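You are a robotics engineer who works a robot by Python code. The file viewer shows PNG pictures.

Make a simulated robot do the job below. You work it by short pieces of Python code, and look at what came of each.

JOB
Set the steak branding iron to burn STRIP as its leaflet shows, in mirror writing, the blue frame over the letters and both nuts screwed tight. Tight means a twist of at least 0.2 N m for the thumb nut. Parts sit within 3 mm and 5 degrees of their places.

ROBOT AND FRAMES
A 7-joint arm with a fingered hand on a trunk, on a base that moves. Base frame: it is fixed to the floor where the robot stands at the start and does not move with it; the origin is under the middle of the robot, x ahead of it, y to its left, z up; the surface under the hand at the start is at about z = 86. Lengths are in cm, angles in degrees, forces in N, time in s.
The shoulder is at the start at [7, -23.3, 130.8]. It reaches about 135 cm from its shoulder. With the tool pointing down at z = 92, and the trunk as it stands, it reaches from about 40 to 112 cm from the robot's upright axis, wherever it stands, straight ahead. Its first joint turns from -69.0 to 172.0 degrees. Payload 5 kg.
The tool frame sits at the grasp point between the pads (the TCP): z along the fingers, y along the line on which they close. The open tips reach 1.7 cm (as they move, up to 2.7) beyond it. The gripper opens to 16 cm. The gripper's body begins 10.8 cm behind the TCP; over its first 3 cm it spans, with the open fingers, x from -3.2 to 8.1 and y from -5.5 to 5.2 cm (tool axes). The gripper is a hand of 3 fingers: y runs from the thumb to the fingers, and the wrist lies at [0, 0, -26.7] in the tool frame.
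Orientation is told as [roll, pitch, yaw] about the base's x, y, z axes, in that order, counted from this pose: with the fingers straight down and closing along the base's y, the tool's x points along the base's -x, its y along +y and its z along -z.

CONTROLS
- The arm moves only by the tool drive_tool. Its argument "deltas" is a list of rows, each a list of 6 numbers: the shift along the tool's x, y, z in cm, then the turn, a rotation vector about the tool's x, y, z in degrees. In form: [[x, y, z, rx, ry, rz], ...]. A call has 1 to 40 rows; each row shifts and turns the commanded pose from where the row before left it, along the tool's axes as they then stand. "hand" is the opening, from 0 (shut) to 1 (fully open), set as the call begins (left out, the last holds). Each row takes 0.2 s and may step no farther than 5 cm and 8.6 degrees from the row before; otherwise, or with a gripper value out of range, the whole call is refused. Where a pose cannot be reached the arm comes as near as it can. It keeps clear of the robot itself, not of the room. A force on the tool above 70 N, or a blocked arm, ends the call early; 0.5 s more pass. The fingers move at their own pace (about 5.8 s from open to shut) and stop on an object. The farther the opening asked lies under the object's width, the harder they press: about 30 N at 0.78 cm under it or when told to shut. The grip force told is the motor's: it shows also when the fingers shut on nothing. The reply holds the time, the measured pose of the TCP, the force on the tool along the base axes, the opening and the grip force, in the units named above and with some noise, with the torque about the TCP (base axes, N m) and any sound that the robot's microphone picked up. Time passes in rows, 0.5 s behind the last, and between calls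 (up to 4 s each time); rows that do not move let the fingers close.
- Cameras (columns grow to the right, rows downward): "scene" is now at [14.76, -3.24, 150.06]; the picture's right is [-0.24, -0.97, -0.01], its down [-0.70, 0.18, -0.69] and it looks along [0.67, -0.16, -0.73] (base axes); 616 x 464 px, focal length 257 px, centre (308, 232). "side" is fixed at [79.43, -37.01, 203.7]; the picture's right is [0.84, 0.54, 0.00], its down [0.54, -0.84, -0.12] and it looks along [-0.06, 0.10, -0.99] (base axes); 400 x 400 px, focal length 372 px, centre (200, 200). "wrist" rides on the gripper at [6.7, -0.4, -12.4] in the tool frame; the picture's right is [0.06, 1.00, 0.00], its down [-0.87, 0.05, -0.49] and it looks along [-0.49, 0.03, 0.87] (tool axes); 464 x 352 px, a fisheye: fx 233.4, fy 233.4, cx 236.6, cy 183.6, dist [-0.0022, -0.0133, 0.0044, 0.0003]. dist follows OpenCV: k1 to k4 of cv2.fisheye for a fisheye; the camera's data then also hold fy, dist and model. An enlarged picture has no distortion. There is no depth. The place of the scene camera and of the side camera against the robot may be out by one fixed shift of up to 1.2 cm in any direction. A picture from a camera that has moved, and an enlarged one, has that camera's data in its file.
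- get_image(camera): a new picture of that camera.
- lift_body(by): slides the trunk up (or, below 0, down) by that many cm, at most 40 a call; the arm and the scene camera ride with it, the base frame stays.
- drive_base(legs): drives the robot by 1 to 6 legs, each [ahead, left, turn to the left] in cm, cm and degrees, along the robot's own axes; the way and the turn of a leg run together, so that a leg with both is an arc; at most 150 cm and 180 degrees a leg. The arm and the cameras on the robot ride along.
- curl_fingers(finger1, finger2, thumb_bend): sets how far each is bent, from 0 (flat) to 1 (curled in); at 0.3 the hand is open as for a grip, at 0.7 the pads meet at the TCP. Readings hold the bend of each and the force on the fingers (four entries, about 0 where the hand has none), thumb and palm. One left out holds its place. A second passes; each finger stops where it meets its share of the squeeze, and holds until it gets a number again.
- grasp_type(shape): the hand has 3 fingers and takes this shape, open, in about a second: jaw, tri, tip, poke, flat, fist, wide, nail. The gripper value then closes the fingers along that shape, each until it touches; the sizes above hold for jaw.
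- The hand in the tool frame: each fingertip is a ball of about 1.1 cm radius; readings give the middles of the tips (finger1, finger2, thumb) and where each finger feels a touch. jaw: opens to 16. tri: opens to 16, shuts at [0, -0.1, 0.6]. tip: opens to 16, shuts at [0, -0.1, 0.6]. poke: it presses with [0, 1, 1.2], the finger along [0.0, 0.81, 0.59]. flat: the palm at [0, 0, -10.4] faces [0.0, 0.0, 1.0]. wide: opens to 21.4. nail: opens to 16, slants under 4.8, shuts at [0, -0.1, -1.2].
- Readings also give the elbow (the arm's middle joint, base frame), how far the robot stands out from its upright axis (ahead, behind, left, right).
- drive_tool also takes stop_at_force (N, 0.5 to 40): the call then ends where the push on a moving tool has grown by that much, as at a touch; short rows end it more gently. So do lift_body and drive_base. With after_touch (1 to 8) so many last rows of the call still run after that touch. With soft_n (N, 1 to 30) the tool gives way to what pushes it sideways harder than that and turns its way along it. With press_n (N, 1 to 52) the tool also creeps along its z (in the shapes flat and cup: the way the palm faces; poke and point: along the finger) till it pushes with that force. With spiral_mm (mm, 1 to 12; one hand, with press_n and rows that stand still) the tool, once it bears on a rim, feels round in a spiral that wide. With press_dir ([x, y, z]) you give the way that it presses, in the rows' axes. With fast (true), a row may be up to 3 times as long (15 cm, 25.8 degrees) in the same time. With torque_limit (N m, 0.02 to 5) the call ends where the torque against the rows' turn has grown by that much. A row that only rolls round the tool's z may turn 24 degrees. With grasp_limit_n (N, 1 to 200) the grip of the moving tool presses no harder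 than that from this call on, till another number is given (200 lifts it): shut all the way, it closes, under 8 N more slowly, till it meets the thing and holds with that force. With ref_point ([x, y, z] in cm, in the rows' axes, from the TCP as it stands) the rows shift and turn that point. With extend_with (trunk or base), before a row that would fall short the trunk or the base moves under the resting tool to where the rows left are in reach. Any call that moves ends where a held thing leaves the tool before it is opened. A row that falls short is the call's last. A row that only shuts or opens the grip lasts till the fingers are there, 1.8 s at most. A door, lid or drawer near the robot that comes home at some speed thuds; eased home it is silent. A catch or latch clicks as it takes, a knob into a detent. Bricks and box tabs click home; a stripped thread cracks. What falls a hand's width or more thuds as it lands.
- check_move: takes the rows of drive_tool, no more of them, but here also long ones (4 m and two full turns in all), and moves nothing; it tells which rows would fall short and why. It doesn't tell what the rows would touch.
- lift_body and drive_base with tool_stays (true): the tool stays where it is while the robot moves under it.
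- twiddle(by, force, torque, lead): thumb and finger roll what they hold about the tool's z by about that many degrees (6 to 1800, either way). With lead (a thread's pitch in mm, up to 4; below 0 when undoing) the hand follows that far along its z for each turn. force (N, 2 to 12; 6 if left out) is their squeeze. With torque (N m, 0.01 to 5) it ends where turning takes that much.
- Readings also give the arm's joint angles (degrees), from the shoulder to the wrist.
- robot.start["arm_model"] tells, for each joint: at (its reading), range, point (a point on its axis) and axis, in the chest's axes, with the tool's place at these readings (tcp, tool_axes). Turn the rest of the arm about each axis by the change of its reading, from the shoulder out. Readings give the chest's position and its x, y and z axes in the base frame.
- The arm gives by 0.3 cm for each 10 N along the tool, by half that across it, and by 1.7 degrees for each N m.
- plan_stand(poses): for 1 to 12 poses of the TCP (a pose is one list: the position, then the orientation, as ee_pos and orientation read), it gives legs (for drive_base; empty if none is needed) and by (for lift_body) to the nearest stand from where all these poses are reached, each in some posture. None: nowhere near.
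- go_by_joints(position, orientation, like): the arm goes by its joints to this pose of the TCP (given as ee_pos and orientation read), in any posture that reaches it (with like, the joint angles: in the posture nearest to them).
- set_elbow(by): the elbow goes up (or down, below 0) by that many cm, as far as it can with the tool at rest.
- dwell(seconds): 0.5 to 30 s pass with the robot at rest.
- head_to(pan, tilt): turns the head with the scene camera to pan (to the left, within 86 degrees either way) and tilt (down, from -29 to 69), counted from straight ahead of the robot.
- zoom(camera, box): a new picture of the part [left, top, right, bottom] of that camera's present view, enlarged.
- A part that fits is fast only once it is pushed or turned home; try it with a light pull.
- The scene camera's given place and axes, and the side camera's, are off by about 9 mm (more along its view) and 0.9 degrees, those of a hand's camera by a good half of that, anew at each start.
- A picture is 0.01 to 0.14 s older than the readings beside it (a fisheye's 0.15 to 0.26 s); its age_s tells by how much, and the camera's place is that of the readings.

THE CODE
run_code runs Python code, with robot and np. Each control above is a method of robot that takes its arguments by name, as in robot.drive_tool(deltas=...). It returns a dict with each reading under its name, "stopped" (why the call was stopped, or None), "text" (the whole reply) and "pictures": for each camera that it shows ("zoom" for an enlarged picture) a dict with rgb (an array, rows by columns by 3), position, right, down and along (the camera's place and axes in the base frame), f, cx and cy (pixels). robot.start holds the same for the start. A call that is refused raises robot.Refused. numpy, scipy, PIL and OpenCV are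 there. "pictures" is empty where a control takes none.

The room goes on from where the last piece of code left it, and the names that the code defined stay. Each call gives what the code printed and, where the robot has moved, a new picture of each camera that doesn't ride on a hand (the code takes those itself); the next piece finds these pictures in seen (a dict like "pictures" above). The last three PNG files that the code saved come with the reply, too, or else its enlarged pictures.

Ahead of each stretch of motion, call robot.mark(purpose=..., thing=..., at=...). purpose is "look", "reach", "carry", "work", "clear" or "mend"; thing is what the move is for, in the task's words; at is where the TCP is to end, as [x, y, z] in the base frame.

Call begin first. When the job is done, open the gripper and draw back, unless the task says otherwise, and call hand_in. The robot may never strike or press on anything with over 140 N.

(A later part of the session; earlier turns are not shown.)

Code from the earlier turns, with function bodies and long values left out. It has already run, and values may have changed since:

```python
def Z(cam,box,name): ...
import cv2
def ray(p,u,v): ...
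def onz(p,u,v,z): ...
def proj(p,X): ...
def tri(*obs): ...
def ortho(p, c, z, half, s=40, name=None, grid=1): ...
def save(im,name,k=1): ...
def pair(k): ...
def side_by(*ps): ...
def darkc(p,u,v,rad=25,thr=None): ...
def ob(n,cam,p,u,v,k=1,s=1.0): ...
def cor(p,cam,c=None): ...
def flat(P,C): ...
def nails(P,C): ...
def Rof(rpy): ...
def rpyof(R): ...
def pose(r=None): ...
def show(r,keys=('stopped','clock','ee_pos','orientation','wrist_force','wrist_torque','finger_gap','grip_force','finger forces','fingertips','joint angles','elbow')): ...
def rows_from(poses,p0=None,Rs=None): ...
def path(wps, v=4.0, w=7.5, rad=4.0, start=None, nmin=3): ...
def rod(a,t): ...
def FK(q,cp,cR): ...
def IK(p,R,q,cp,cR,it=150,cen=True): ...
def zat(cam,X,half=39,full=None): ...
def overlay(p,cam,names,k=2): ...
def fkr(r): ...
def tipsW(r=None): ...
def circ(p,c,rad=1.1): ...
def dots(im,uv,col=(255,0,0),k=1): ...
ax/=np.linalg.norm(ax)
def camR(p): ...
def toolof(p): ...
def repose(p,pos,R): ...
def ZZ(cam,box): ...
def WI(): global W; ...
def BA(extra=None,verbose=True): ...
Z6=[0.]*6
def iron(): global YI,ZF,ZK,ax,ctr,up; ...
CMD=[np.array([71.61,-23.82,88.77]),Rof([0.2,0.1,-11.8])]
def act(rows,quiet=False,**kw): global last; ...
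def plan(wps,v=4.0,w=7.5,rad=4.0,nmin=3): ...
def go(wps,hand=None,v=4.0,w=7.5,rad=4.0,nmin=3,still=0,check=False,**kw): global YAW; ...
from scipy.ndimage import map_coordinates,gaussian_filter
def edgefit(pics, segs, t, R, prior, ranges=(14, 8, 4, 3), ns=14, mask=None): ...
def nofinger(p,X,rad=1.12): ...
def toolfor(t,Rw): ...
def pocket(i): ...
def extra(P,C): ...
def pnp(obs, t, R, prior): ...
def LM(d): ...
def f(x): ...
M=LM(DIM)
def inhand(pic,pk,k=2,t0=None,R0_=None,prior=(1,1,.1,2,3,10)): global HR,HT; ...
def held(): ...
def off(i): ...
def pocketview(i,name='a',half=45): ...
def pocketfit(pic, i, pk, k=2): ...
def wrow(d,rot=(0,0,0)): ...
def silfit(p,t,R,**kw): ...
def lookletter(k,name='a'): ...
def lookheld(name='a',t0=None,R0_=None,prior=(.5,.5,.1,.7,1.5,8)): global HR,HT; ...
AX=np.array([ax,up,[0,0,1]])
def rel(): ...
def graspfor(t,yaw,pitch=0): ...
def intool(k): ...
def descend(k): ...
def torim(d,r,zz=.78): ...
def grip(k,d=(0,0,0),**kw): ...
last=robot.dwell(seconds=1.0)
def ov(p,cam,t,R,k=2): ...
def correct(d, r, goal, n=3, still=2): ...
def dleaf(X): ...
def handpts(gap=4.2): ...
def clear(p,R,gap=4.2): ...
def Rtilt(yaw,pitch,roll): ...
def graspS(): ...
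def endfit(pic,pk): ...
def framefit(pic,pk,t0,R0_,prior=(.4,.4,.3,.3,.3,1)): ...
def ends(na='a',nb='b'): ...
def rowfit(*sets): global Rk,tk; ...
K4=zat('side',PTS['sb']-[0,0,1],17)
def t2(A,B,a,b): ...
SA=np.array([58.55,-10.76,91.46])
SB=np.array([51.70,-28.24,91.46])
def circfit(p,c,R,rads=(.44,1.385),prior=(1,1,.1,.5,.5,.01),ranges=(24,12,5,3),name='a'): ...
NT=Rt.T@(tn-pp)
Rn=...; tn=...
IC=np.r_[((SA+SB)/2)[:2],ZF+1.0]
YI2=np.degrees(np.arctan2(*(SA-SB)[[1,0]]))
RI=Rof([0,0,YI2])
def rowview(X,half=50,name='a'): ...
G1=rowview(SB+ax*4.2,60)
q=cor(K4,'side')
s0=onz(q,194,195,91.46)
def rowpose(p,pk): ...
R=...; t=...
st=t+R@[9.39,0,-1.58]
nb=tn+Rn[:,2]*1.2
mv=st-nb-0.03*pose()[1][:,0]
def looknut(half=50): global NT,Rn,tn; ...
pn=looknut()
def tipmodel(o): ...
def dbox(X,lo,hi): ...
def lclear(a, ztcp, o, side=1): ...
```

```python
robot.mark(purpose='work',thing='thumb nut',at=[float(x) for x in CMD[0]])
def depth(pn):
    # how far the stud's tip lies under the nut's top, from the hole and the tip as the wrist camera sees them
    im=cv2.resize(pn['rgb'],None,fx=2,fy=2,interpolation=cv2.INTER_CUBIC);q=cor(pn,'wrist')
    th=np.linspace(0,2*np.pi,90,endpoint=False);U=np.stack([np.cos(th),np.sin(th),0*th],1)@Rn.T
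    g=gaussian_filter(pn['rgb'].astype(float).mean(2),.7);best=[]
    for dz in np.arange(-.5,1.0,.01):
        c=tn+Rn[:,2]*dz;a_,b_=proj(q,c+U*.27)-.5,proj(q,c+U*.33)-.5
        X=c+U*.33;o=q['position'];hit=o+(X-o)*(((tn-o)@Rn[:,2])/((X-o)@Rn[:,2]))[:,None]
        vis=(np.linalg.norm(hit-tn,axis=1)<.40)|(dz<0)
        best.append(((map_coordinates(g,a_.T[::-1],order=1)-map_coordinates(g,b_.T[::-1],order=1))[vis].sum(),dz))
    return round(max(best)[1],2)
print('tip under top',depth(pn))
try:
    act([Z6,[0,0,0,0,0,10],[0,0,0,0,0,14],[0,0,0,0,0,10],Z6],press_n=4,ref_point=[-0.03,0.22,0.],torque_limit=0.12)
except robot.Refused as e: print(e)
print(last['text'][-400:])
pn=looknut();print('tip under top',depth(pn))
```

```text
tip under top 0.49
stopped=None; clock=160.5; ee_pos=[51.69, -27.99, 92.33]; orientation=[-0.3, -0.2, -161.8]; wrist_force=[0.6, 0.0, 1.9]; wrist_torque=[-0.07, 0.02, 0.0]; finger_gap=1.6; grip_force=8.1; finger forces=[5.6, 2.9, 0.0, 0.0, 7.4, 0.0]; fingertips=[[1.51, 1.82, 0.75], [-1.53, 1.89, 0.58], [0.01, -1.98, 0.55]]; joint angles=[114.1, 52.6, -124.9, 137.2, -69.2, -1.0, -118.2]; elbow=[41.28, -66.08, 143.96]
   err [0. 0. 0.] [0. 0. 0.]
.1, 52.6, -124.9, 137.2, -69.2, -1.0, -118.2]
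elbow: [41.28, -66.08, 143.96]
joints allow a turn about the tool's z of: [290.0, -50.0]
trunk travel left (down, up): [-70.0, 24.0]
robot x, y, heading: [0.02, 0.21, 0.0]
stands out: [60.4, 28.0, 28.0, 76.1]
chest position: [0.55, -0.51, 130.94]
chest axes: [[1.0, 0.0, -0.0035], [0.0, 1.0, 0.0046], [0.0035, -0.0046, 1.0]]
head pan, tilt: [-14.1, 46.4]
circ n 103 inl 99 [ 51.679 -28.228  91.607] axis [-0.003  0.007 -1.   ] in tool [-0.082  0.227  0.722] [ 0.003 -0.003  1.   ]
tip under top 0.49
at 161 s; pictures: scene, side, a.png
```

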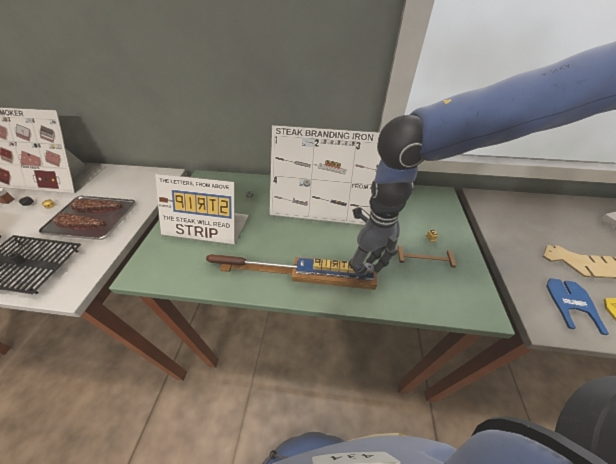

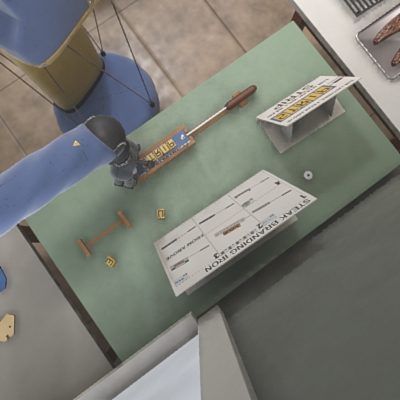

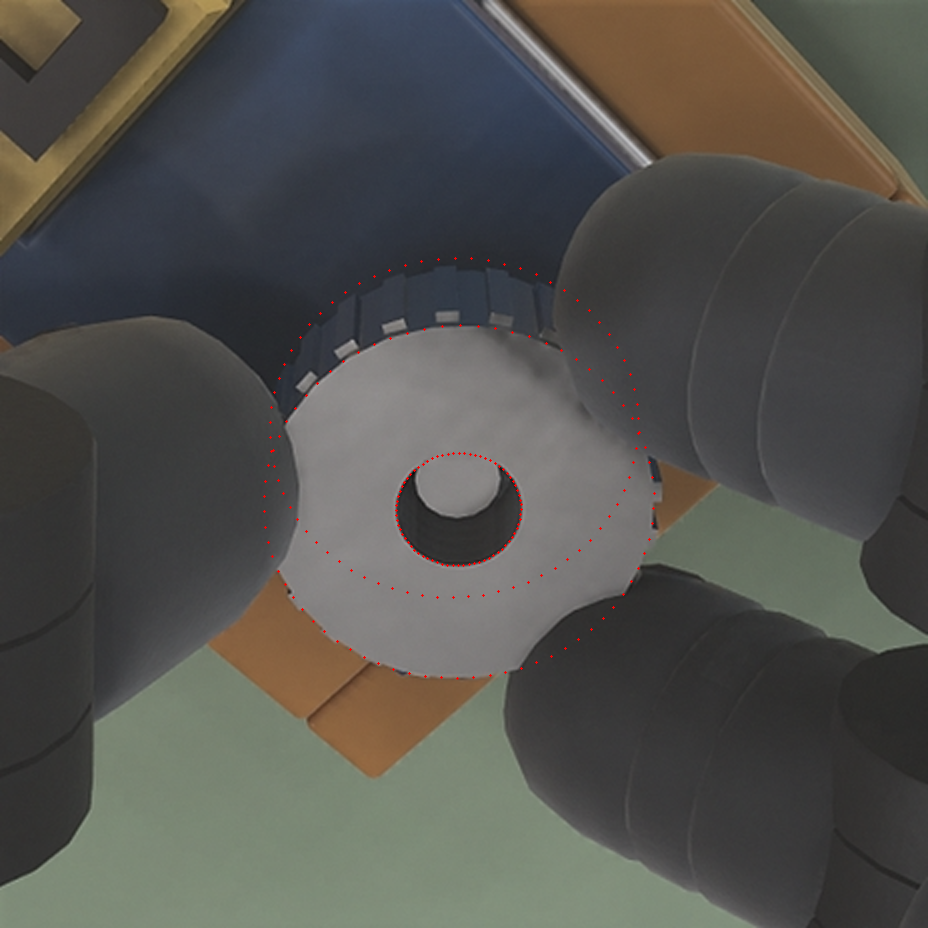

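```python
act([Z6,Z6,Z6,[0,0,-.4,0,0,0],[0,-.06,-.5,0,0,0],[-.03,-.07,-.4,0,0,0]],hand=2.7/16)
REF=[0,0.36,0.]
act([[0,0,0,0,0,a_] for a_ in (-7,-15,-15,-7)]+[Z6]*3,hand=0.5/16,ref_point=REF)
NT=np.array([-.05,.36,2.0]);pn=looknut();print('tip under top',depth(pn))
def socket():
    T_=np.array(last['fingertips'])[:,:2];A=2*(T_[1:]-T_[0]);c=np.linalg.solve(A,(T_[1:]**2).sum(1)-(T_[0]**2).sum());return c,np.linalg.norm(T_[0]-c)
print(socket())
```

```text
stopped=None; clock=162.7; ee_pos=[51.46, -27.79, 93.53]; orientation=[-0.3, -0.2, -161.6]; wrist_force=[0.5, 0.2, 0.3]; wrist_torque=[-0.01, 0.01, 0.02]; finger_gap=2.54; grip_force=0.1; finger forces=[0.0, 0.1, 0.0, 0.0, 0.0, 0.0]; fingertips=[[1.54, 2.35, 0.79], [-1.5, 2.28, 0.61], [-0.01, -2.56, 0.48]]; joint angles=[115.0, 52.5, -124.1, 137.7, -69.9, 0.3, -117.5]; elbow=[41.19, -66.01, 144.76]
   err [-0.167  0.091 -0.101] [ 0.  -0.   0.2]
stopped=None; clock=164.3; ee_pos=[51.47, -28.18, 93.46]; orientation=[-0.3, -0.2, -117.9]; wrist_force=[1.6, -5.5, -0.1]; wrist_torque=[-0.12, -0.02, -0.01]; finger_gap=0.8; grip_force=7.7; finger forces=[2.2, 5.9, 0.1, 0.1, 1.4, 0.0]; fingertips=[[1.44, 1.51, 0.53], [-1.56, 1.32, 0.63], [0.0, -1.05, 0.29]]; joint angles=[115.6, 52.7, -124.8, 138.0, -69.8, 0.1, -161.5]; elbow=[40.88, -66.18, 144.77]
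   err [-0.157 -0.299 -0.171] [-0.259  0.075 -0.099]
circ n 52 inl 48 [ 51.592 -28.298  91.516] axis [-0.008 -0.01  -1.   ] in tool [-0.041  0.173  1.944] [-0.009  0.003  1.   ]
tip under top 0.51
(array([-0.011,  0.641]), np.float64(1.6912184794793743))
at 164 s; pictures: scene, side, a.png
```

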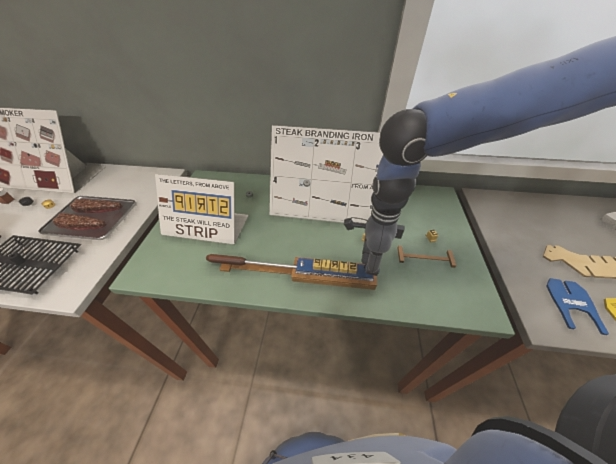

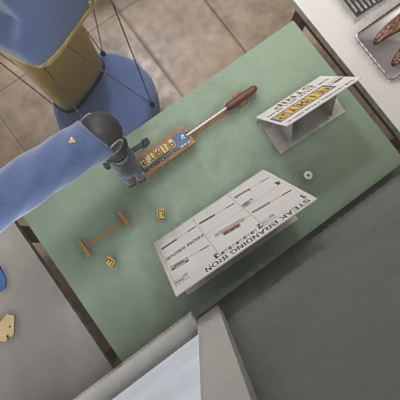

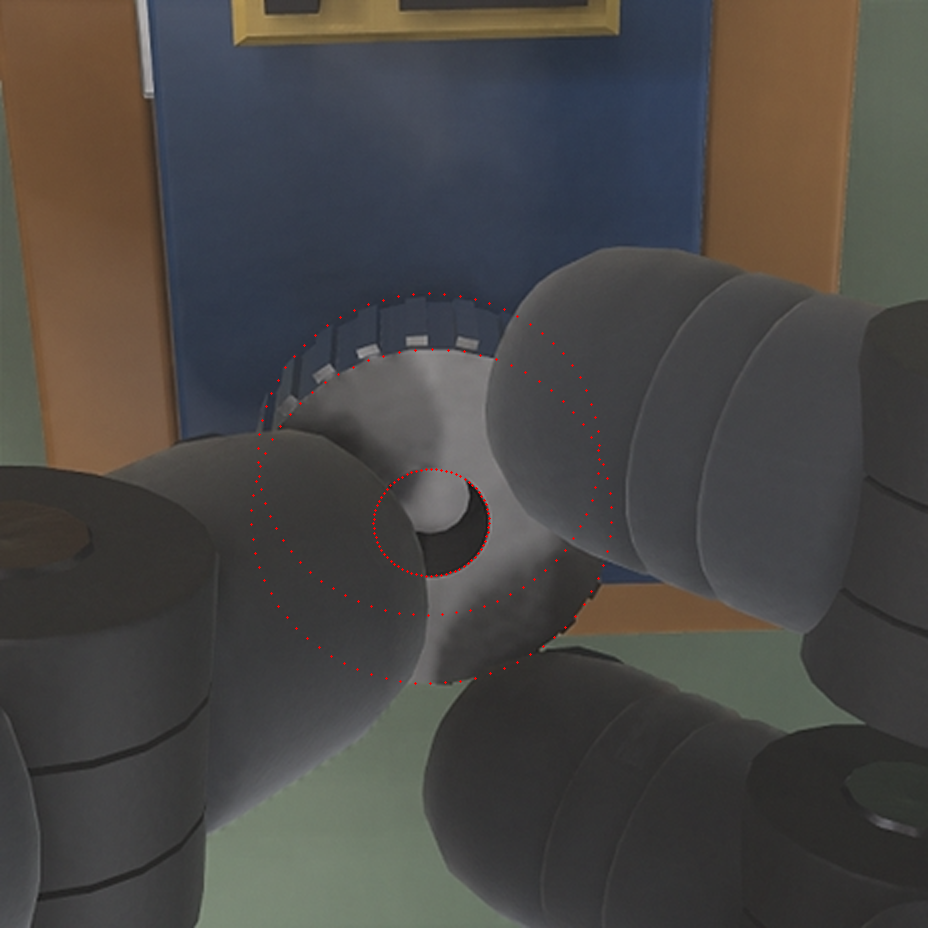

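```python
print(last.get('touch'),last['bend'])
save(side_by(zat('side',SB+[0,0,1],20),zat('scene',SB+[0,0,1],30)),'b',1.3)
```

```text
[[0.9, 1.22, 1.66], [-0.91, 1.07, 1.74], [0.32, -1.15, 1.69]] [0.68, 0.69, 0.69]
at 164 s; pictures: b.png
```

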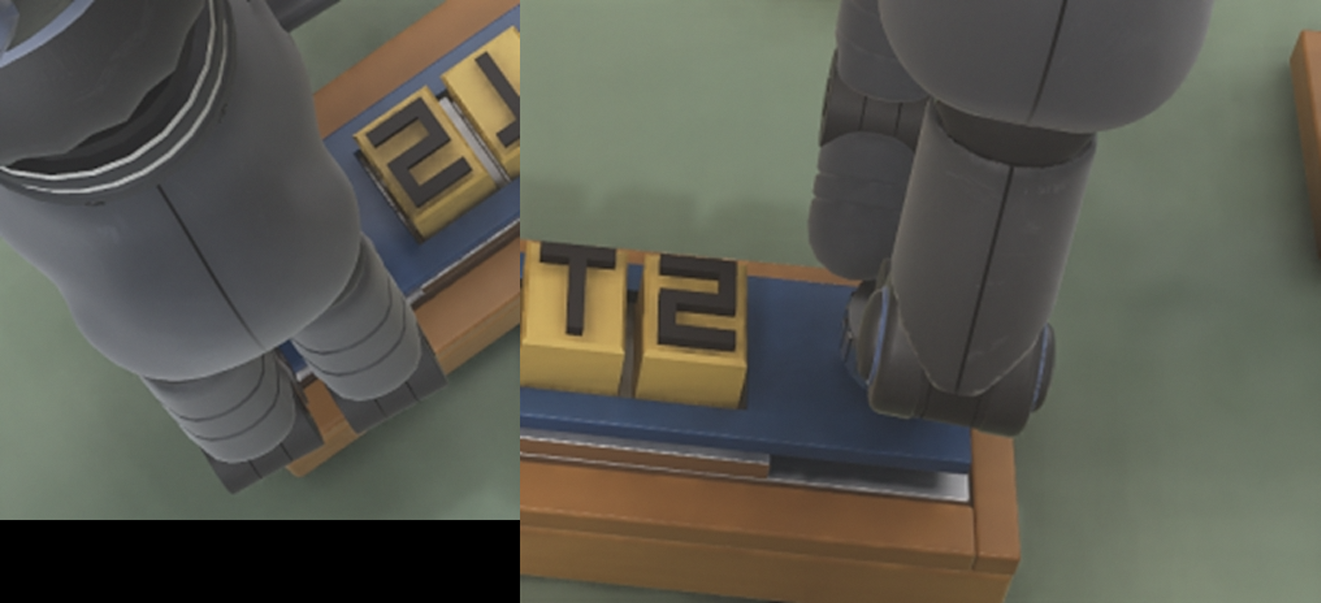

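```python
def looknut(half=50,zs=.2):
    global tn,Rn,NT
    pp,Rt=pose();pn=zat('wrist',pp+Rt@(NT+[0,0,.5]),half);tn,Rn=circfit(cor(pn,'wrist'),pp+Rt@NT,Rt,rads=(.427,1.335),prior=(1,1,zs,1,1,.01));NT=Rt.T@(tn-pp);return pn
act([Z6,Z6,Z6,Z6,[0,0,.3,0,0,0],[0,0,.32,0,0,0],Z6],hand=2.5/16)
NT=np.array([0,.2,1.08]);pn=looknut(zs=.4);print('tip under top',depth(pn))
```

```text
stopped=None; clock=167.5; ee_pos=[51.28, -28.15, 92.85]; orientation=[-0.4, -0.2, -117.9]; wrist_force=[-0.3, 0.5, 0.1]; wrist_torque=[0.0, 0.01, 0.0]; finger_gap=2.64; grip_force=0.0; finger forces=[0.1, 0.0, 0.0, 0.1, 0.1, 0.0]; fingertips=[[1.49, 2.27, 0.61], [-1.58, 2.3, 0.57], [0.01, -2.39, 0.42]]; joint angles=[114.8, 52.7, -124.9, 137.8, -69.6, -0.6, -161.7]; elbow=[40.98, -66.07, 144.39]
   err [-0.344 -0.271 -0.161] [-0.213  0.164 -0.099]
circ n 119 inl 112 [ 51.554 -28.171  91.867] axis [-0.008  0.001 -1.   ] in tool [0.113 0.259 0.981] [ 0.    -0.001  1.   ]
tip under top 0.51
at 168 s; pictures: scene, side, a.png
```

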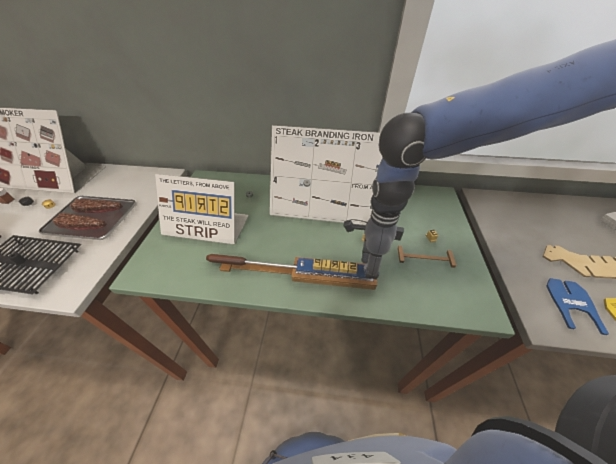

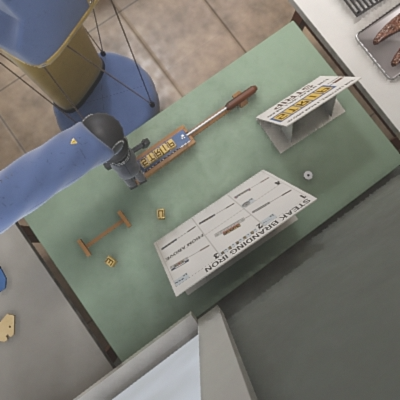

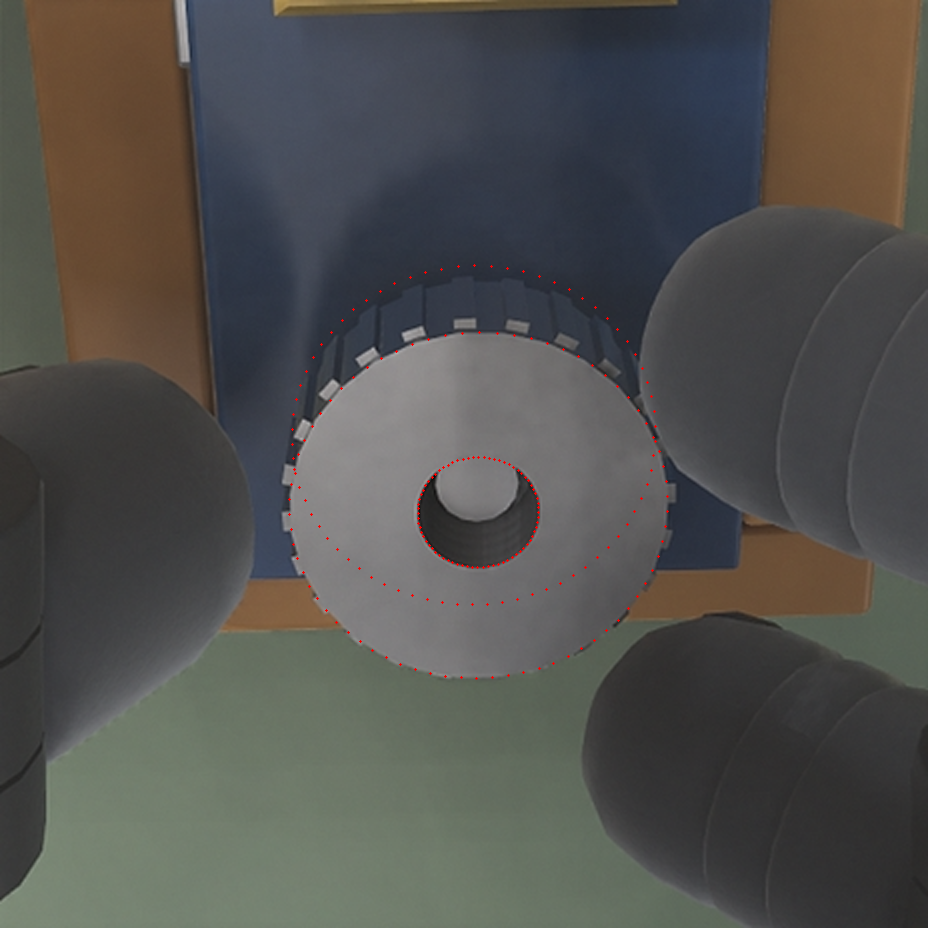

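```python
act([[.09,0,0,0,0,0]]+[Z6]*5,hand=0.,grasp_limit_n=8);print(last.get('touch'))
pn=looknut();REF=[float(NT[0]),float(NT[1]),0.]
def spin(total,mx=22):
    n=3
    while True:
        k=np.arange(n);sp=np.minimum(1,np.minimum((k+.8)/2.5,(n-k-.2)/2.5))
        if sp.sum()*mx>=abs(total): break
        n+=1
    return [[0,0,0,0,0,float(a_)] for a_ in sp/sp.sum()*total]
act(spin(322,18),press_n=4,ref_point=REF,torque_limit=0.12);print(last.get('touch'))
pn=looknut();print('tip under top',depth(pn))
save(side_by(zat('side',SB+[0,0,1],20),zat('scene',SB+[0,0,1],30)),'b',1.3)
```

```text
stopped=None; clock=169.7; ee_pos=[51.33, -28.06, 93.06]; orientation=[-0.1, -0.2, -117.8]; wrist_force=[-0.6, 0.1, 2.7]; wrist_torque=[0.0, -0.02, -0.01]; finger_gap=1.38; grip_force=4.6; finger forces=[1.3, 2.6, 0.0, 0.1, 3.0, 0.0]; fingertips=[[1.54, 1.6, 0.66], [-1.51, 1.69, 0.52], [0.02, -1.78, 0.39]]; joint angles=[114.9, 52.5, -124.8, 137.8, -69.6, -0.4, -161.6]; elbow=[41.16, -66.01, 144.62]
   err [-0.336 -0.261  0.049] [-0.353 -0.102  0.001]
[[1.04, 1.0, 1.14], [-1.03, 1.23, 1.13], [0.07, -1.05, 1.11]]
circ n 88 inl 85 [ 51.502 -28.162  91.968] axis [-0.002  0.002 -1.   ] in tool [-0.007  0.202  1.091] [ 0.005 -0.001  1.   ]
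stopped=None; clock=174.9; ee_pos=[51.41, -28.19, 93.01]; orientation=[-0.3, -0.1, -79.7]; wrist_force=[-0.6, -0.6, 3.2]; wrist_torque=[-0.02, 0.03, 0.04]; finger_gap=1.27; grip_force=5.0; finger forces=[2.5, 1.7, 0.0, 0.1, 3.5, 0.1]; fingertips=[[1.45, 1.55, 0.48], [-1.41, 1.46, 0.63], [0.03, -1.67, 0.37]]; joint angles=[101.3, 56.5, -106.9, 137.5, -80.9, -1.3, 159.7]; elbow=[40.72, -68.23, 136.71]
   err [0. 0. 0.] [0. 0. 0.]
[[1.02, 1.09, 1.3], [-0.9, 1.27, 1.16], [0.06, -1.11, 1.22]]
circ n 95 inl 93 [ 51.577 -28.1    91.836] axis [-0.006 -0.    -1.   ] in tool [0.061 0.187 1.173] [ 0.003 -0.001  1.   ]
tip under top 0.39
at 175 s; pictures: scene, side, a.png, b.png
```

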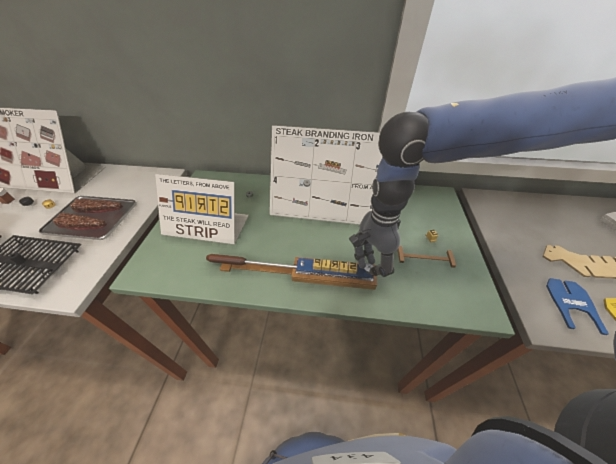

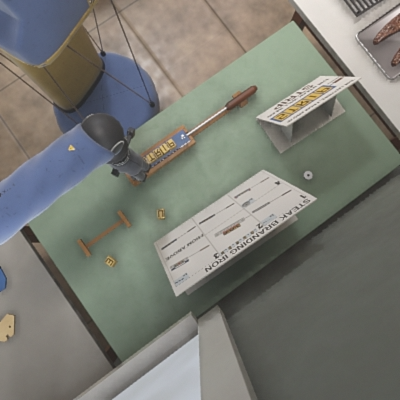

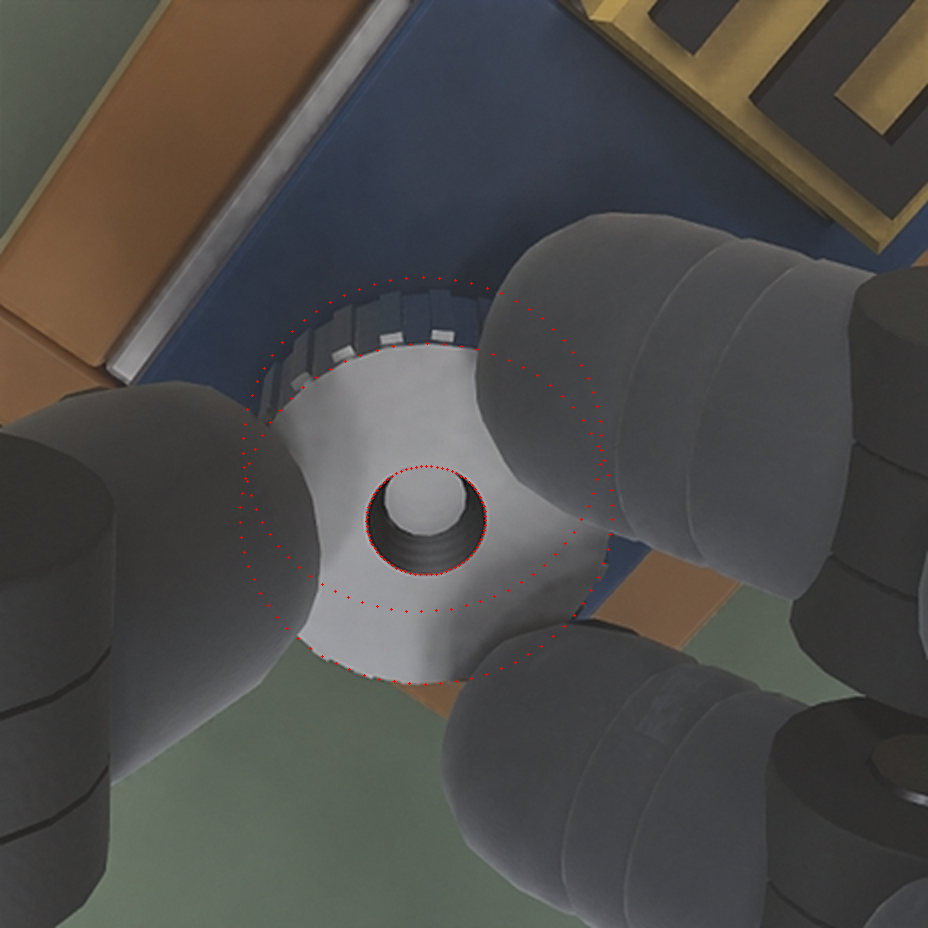

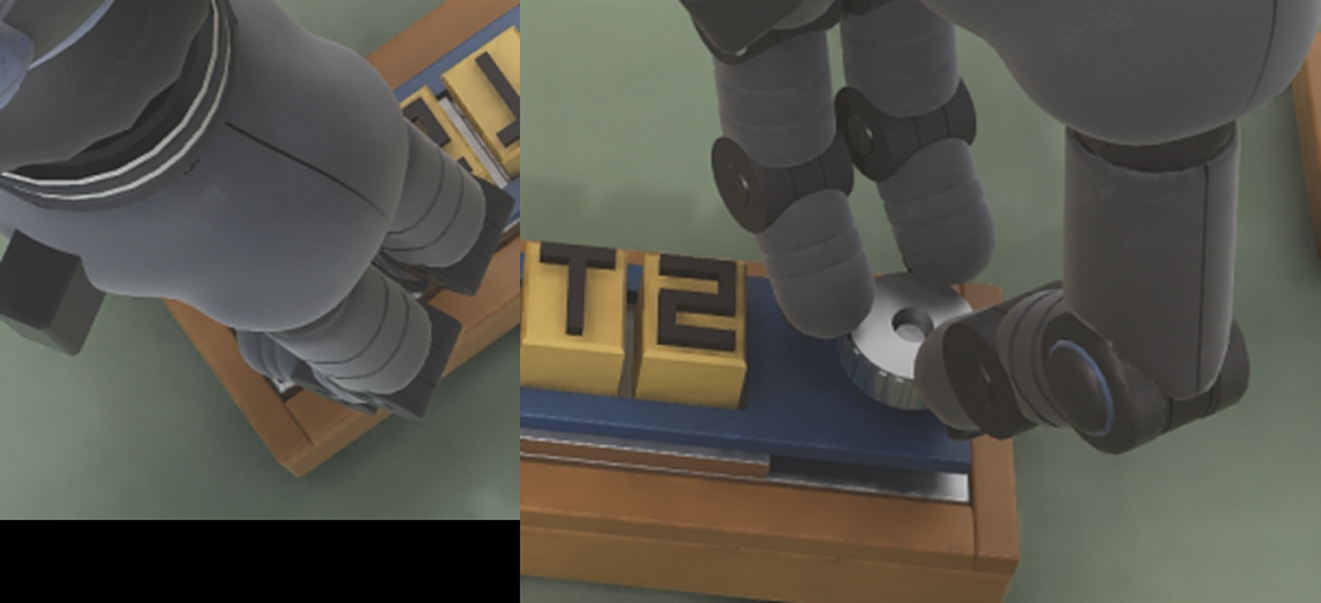

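```python
def brief(tag):
    print(tag,last['stopped'],last['clock'],last['ee_pos'],last['orientation'],'F',last['wrist_force'],'T',last['wrist_torque'],'gap',last['finger_gap'],last['finger forces'],'j',last['joint angles'][4],last['joint angles'][6])
import io,contextlib
def quiet(f,*a,**k):
    with contextlib.redirect_stdout(io.StringIO()): return f(*a,**k)
def stroke(top=1.08,lift=.5,span=326):
    global NT,pn
    back_=last['joint angles'][6]+163
    act([Z6,Z6,[0,0,-lift/2,0,0,0],[0,0,-lift/2,0,0,0]]+spin(-back_,23)+[Z6],hand=2.3/16,ref_point=[float(NT[0]),float(NT[1]),0.],quiet=True);brief('back')
    if last['stopped']: return None
    NT=NT+[0,0,lift];pn=quiet(looknut,zs=.3);d0=depth(pn);d=NT-[0,.2,top];print('  nut in tool',NT,'depth',d0)
    assert np.abs(d[:2]).max()<.45 and abs(d[2])<1.0
    d[:2]*=.8*(np.abs(d[:2])>.05)
    act([list(d)+[0,0,0]]+[Z6]*5,hand=0.,grasp_limit_n=8,quiet=True);brief('grip')
    NT=NT-d;pn=quiet(looknut);print('  nut in tool',NT)
    act(spin(min(span,164-last['joint angles'][6]),19),press_n=4,ref_point=[float(NT[0]),float(NT[1]),0.],torque_limit=0.12,quiet=True);brief('turn')
    pn=quiet(looknut);d1=depth(pn);print('  nut in tool',NT,'depth',d1);return d0-d1
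for i in range(3):
    r=stroke()
    if r is None or r<.06 or last['stopped']: break
save(side_by(zat('side',SB+[0,0,1],20),zat('scene',SB+[0,0,1],30)),'b',1.3)
```

```text
back None 180.4 [51.32, -28.06, 93.44] [-0.1, 0.0, -117.1] F [-0.3, -0.8, 0.2] T [0.0, 0.0, -0.01] gap 2.35 [0.0, 0.0, 0.1, 0.0, 0.1, 0.1] j -73.6 -162.4
  nut in tool [-0.022  0.198  1.672] depth 0.4
grip None 181.6 [51.35, -28.05, 93.03] [-0.2, 0.2, -117.3] F [0.6, 0.7, 1.3] T [-0.02, 0.02, 0.01] gap 1.23 [1.3, 2.6, 0.0, 0.1, 3.2, 0.0] j -73.4 -162.4
  nut in tool [-0.049  0.203  1.12 ]
turn None 187.0 [51.45, -28.15, 92.92] [-0.2, 0.0, -83.2] F [0.0, -0.2, 3.7] T [-0.04, 0.0, 0.02] gap 1.13 [1.7, 1.9, 0.1, 0.1, 3.0, 0.0] j -83.7 163.3
  nut in tool [-0.097  0.171  1.19 ] depth 0.27
back None 193.0 [51.45, -28.1, 93.33] [-0.2, -0.1, -116.7] F [0.1, 0.0, 0.3] T [0.01, 0.02, 0.01] gap 2.22 [0.1, 0.0, 0.0, 0.0, 0.0, 0.0] j -71.9 -162.9
  nut in tool [-0.026  0.159  1.611] depth 0.28
grip None 194.3 [51.4, -27.86, 92.77] [-0.2, -0.1, -116.7] F [1.0, 0.5, 2.6] T [0.01, 0.01, 0.03] gap 1.38 [2.0, 2.5, 0.0, 0.0, 3.8, 0.1] j -71.6 -162.7
  nut in tool [-0.103  0.23   1.076]
turn None 199.7 [51.25, -28.15, 92.65] [-0.1, 0.1, -82.8] F [-2.3, -0.6, 5.1] T [0.01, 0.02, 0.01] gap 1.4 [1.5, 3.0, 0.1, 0.0, 4.8, 0.0] j -82.2 162.7
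  nut in tool [-0.071  0.181  1.126] depth 0.16
back None 206.0 [51.53, -28.02, 93.12] [-0.2, -0.2, -116.8] F [0.2, 0.5, -0.2] T [-0.02, 0.0, 0.01] gap 2.27 [0.0, 0.0, 0.0, 0.0, 0.0, 0.0] j -70.5 -162.6
  nut in tool [-0.092  0.175  1.533] depth 0.16
grip None 207.4 [51.4, -28.12, 92.78] [-0.2, 0.0, -117.0] F [-0.4, 0.9, 0.7] T [0.02, 0.01, 0.02] gap 1.21 [2.1, 1.2, 0.0, 0.0, 3.8, 0.0] j -70.4 -162.8
  nut in tool [0.036 0.138 1.128]
turn None 212.9 [51.53, -28.33, 92.7] [-0.1, 0.1, -83.1] F [-2.2, -0.1, 3.7] T [0.03, 0.04, 0.04] gap 1.07 [3.2, 1.6, 0.0, 0.0, 4.8, 0.1] j -81.3 162.6
  nut in tool [0.081 0.055 1.219] depth 0.08
at 213 s; pictures: scene, side, a.png, b.png
```

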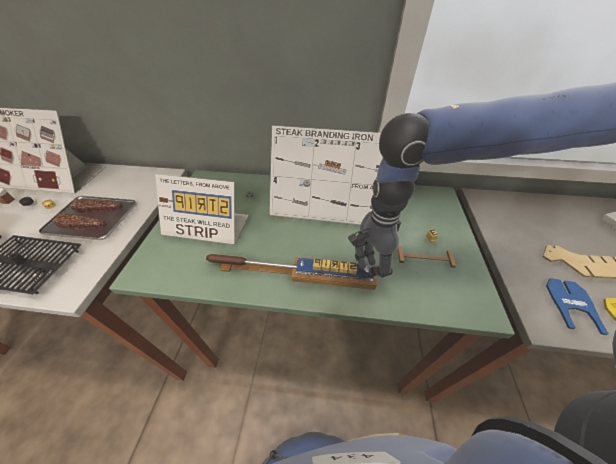

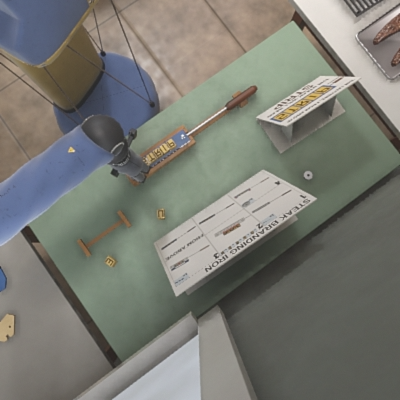

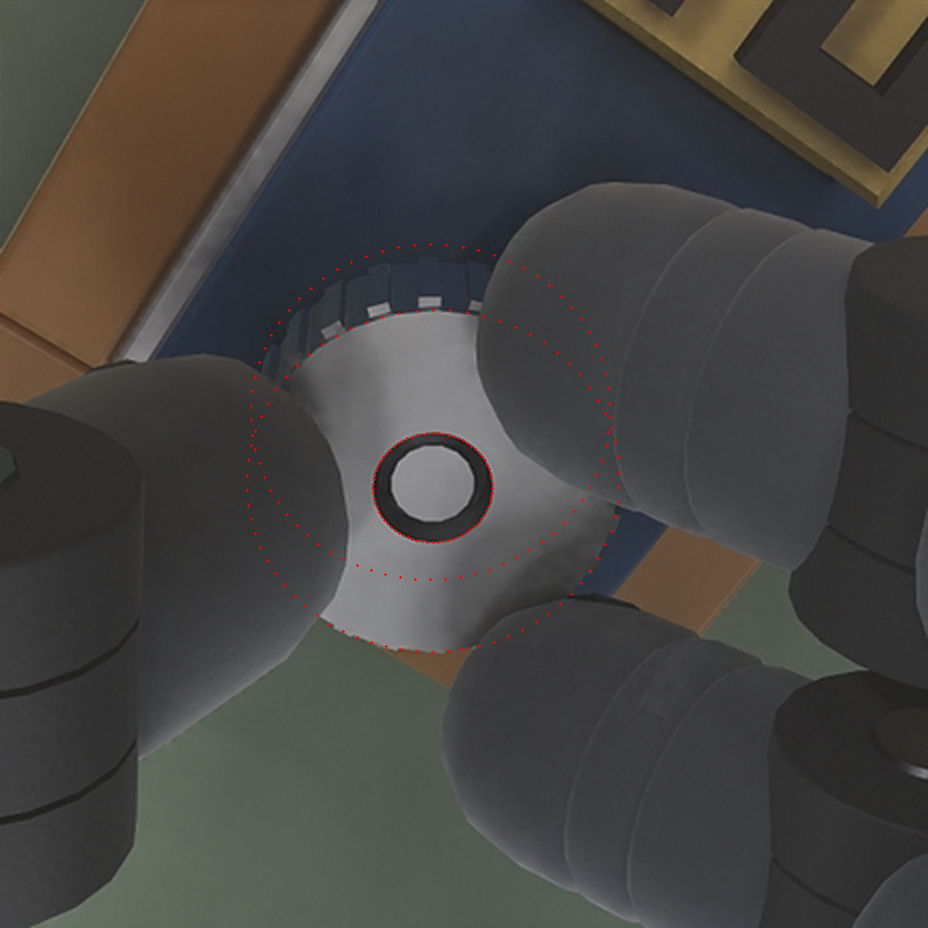

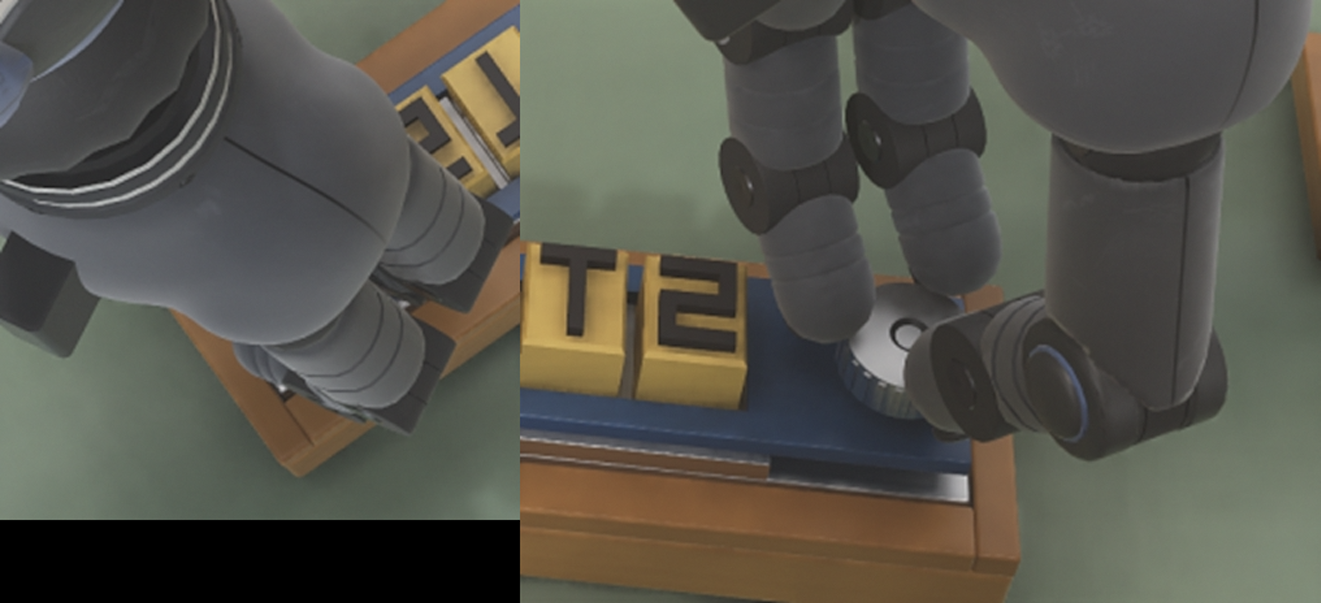

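```python
def depth(pn):
    q=cor(pn,'wrist');th=np.linspace(0,2*np.pi,90,endpoint=False);U=np.stack([np.cos(th),np.sin(th),0*th],1)@Rn.T
    g=gaussian_filter(pn['rgb'].astype(float).mean(2),.9);best=[]
    for dz in np.arange(-.5,1.0,.005):
        c=tn+Rn[:,2]*dz;a_,b_=proj(q,c+U*.288)-.5,proj(q,c+U*.312)-.5
        X=c+U*.312;o=q['position'];hit=o+(X-o)*(((tn-o)@Rn[:,2])/((X-o)@Rn[:,2]))[:,None]
        vis=(np.linalg.norm(hit-tn,axis=1)<.39)
        best.append(((map_coordinates(g,a_.T[::-1],order=1)-map_coordinates(g,b_.T[::-1],order=1))[vis].sum(),dz))
    return round(max(best)[1],3)
print(depth(pn))
for i in range(2):
    r=stroke(lift=.55)
    if r is None or r<.07 or last['stopped']: break
save(side_by(zat('side',SB+[0,0,1],20),zat('scene',SB+[0,0,0],26)),'b',1.3)
```

```text
0.085
back None 218.9 [51.48, -28.21, 93.19] [-0.1, 0.0, -117.1] F [0.1, -0.6, 0.6] T [0.01, 0.0, -0.01] gap 2.18 [0.1, 0.0, 0.1, 0.0, 0.0, 0.1] j -71.7 -162.4
  nut in tool [0.038 0.164 1.704] depth 0.085
grip None 220.3 [51.3, -28.15, 92.57] [-0.2, 0.0, -117.2] F [-0.9, 0.5, 3.5] T [-0.03, 0.01, 0.03] gap 1.14 [1.5, 2.1, 0.0, 0.0, 4.3, 0.1] j -71.5 -162.5
  nut in tool [0.056 0.195 1.144]
turn None 225.8 [51.49, -28.09, 92.6] [-0.4, 0.0, -83.3] F [-0.6, 2.3, 7.0] T [0.0, 0.06, 0.06] gap 0.94 [5.9, 3.6, 0.0, 0.0, 6.8, 0.0] j -82.3 163.0
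  nut in tool [-0.036  0.164  1.262] depth -0.005
back None 232.4 [51.48, -28.18, 93.28] [0.0, -0.1, -117.2] F [-0.7, -0.1, 0.0] T [0.01, 0.0, 0.0] gap 2.27 [0.0, 0.0, 0.1, 0.1, 0.0, 0.1] j -70.3 -162.3
  nut in tool [0.059 0.182 1.84 ] depth 0.005
grip None 233.6 [51.42, -28.04, 92.43] [-0.1, -0.2, -117.4] F [0.9, -0.6, 1.6] T [0.0, 0.0, 0.02] gap 1.37 [2.1, 2.1, 0.0, 0.1, 3.3, 0.1] j -70.0 -162.1
  nut in tool [0.019 0.226 1.1  ]
turn stopped in row 8: the torque grew by the amount asked; the commanded pose is now the measured one 236.0 [51.76, -28.22, 92.77] [-0.3, -0.2, 143.6] F [-3.0, -0.3, 3.8] T [0.0, 0.09, -0.04] gap 0.78 [1.7, 5.0, 0.0, 0.0, 3.0, 0.0] j -74.2 -64.0
  nut in tool [0.097 0.157 1.229] depth -0.015
at 236 s; pictures: scene, side, a.png, b.png
```

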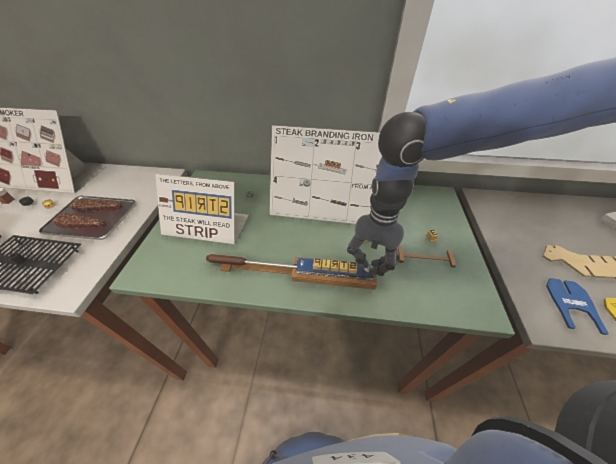

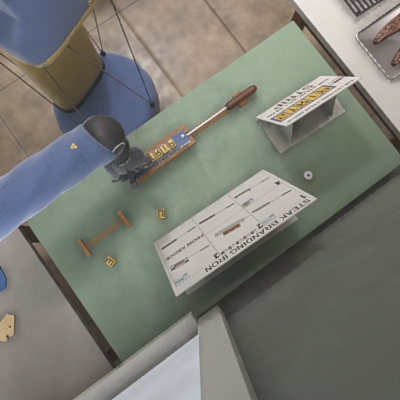

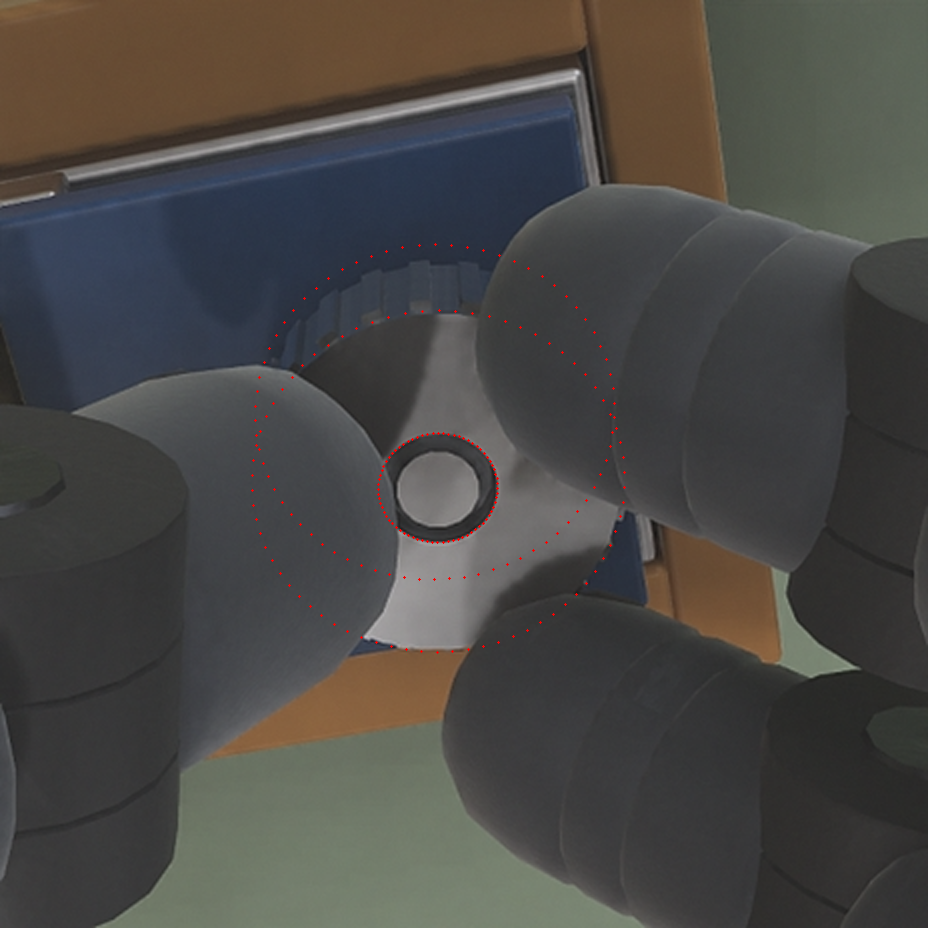

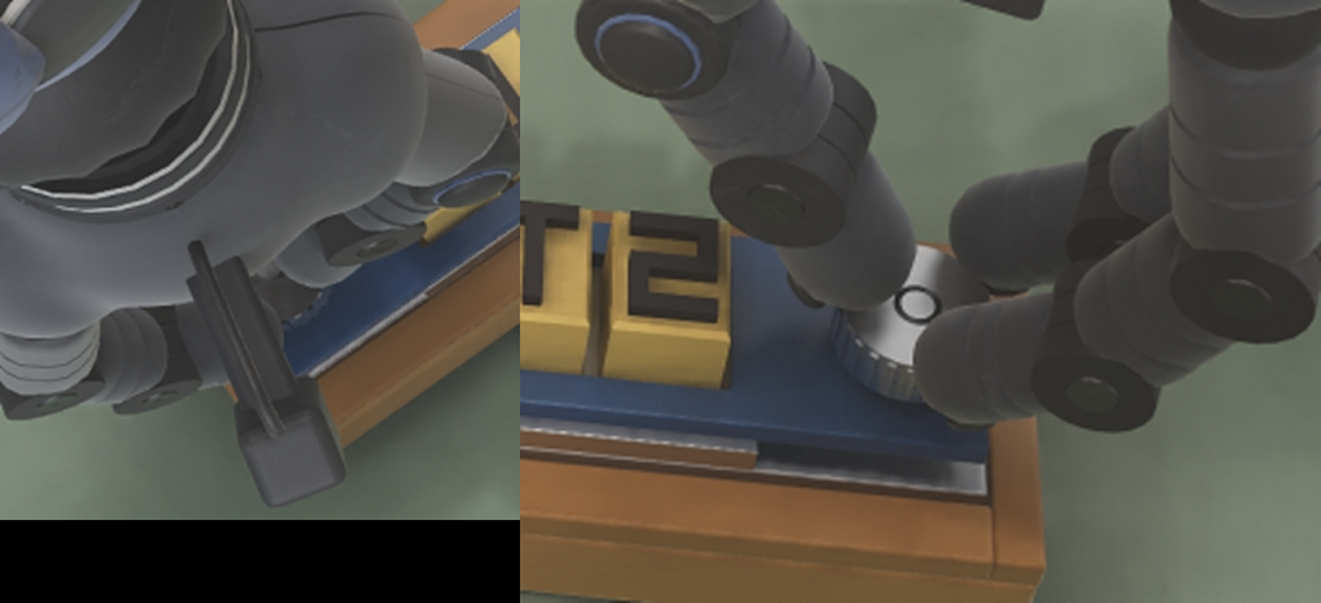

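```python
yaw_now=last['orientation'][2]
act([Z6,Z6,[0,0,-.25,0,0,0],[0,0,-.2,0,0,0]]+spin(yaw_now-108,15)+[Z6],hand=2.7/16,ref_point=[float(NT[0]),float(NT[1]),0.],quiet=True);brief('over')
NT=NT+[0,0,.45];pn=looknut(zs=.3);d=NT-[0,.2,.55];print(d,depth(pn))
act([list(d*[.8,.8,.4])+[0,0,0],list(d*[0,0,.35])+[0,0,0],list(d*[0,0,.25])+[0,0,0],Z6],stop_at_force=3,quiet=True);brief('down')
NT=NT-d;pn=looknut(zs=.3)
save(side_by(zat('side',SB+[0,0,1],20),zat('scene',SB+[0,0,0],26)),'b',1.3)
```

```text
over None 239.6 [52.04, -28.25, 93.18] [0.1, -0.3, 107.8] F [0.2, -0.6, 0.1] T [0.0, 0.03, -0.02] gap 2.56 [0.0, 0.0, 0.1, 0.0, 0.1, 0.1] j -75.1 -28.3
circ n 140 inl 136 [ 51.717 -28.215  91.36 ] axis [-0.002  0.004 -1.   ] in tool [-0.123  0.294  1.821] [ 0.    -0.001  1.   ]
[-0.123  0.094  1.271] -0.005
down stopped in row 4: the force on the tool changed by as much as was asked; the commanded pose now lies on the row's line, as far along as the tool got 241.0 [51.88, -28.17, 91.87] [0.0, -0.4, 107.9] F [-0.5, 0.6, -0.6] T [-0.02, 0.04, -0.03] gap 2.77 [0.1, 0.0, 0.0, 0.0, 0.1, 0.0] j -74.5 -28.6
circ n 140 inl 136 [ 51.77  -28.297  91.312] axis [-0.002  0.007 -1.   ] in tool [0.091 0.144 0.557] [ 0. -0.  1.]
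at 241 s; pictures: scene, side, a.png, b.png
```

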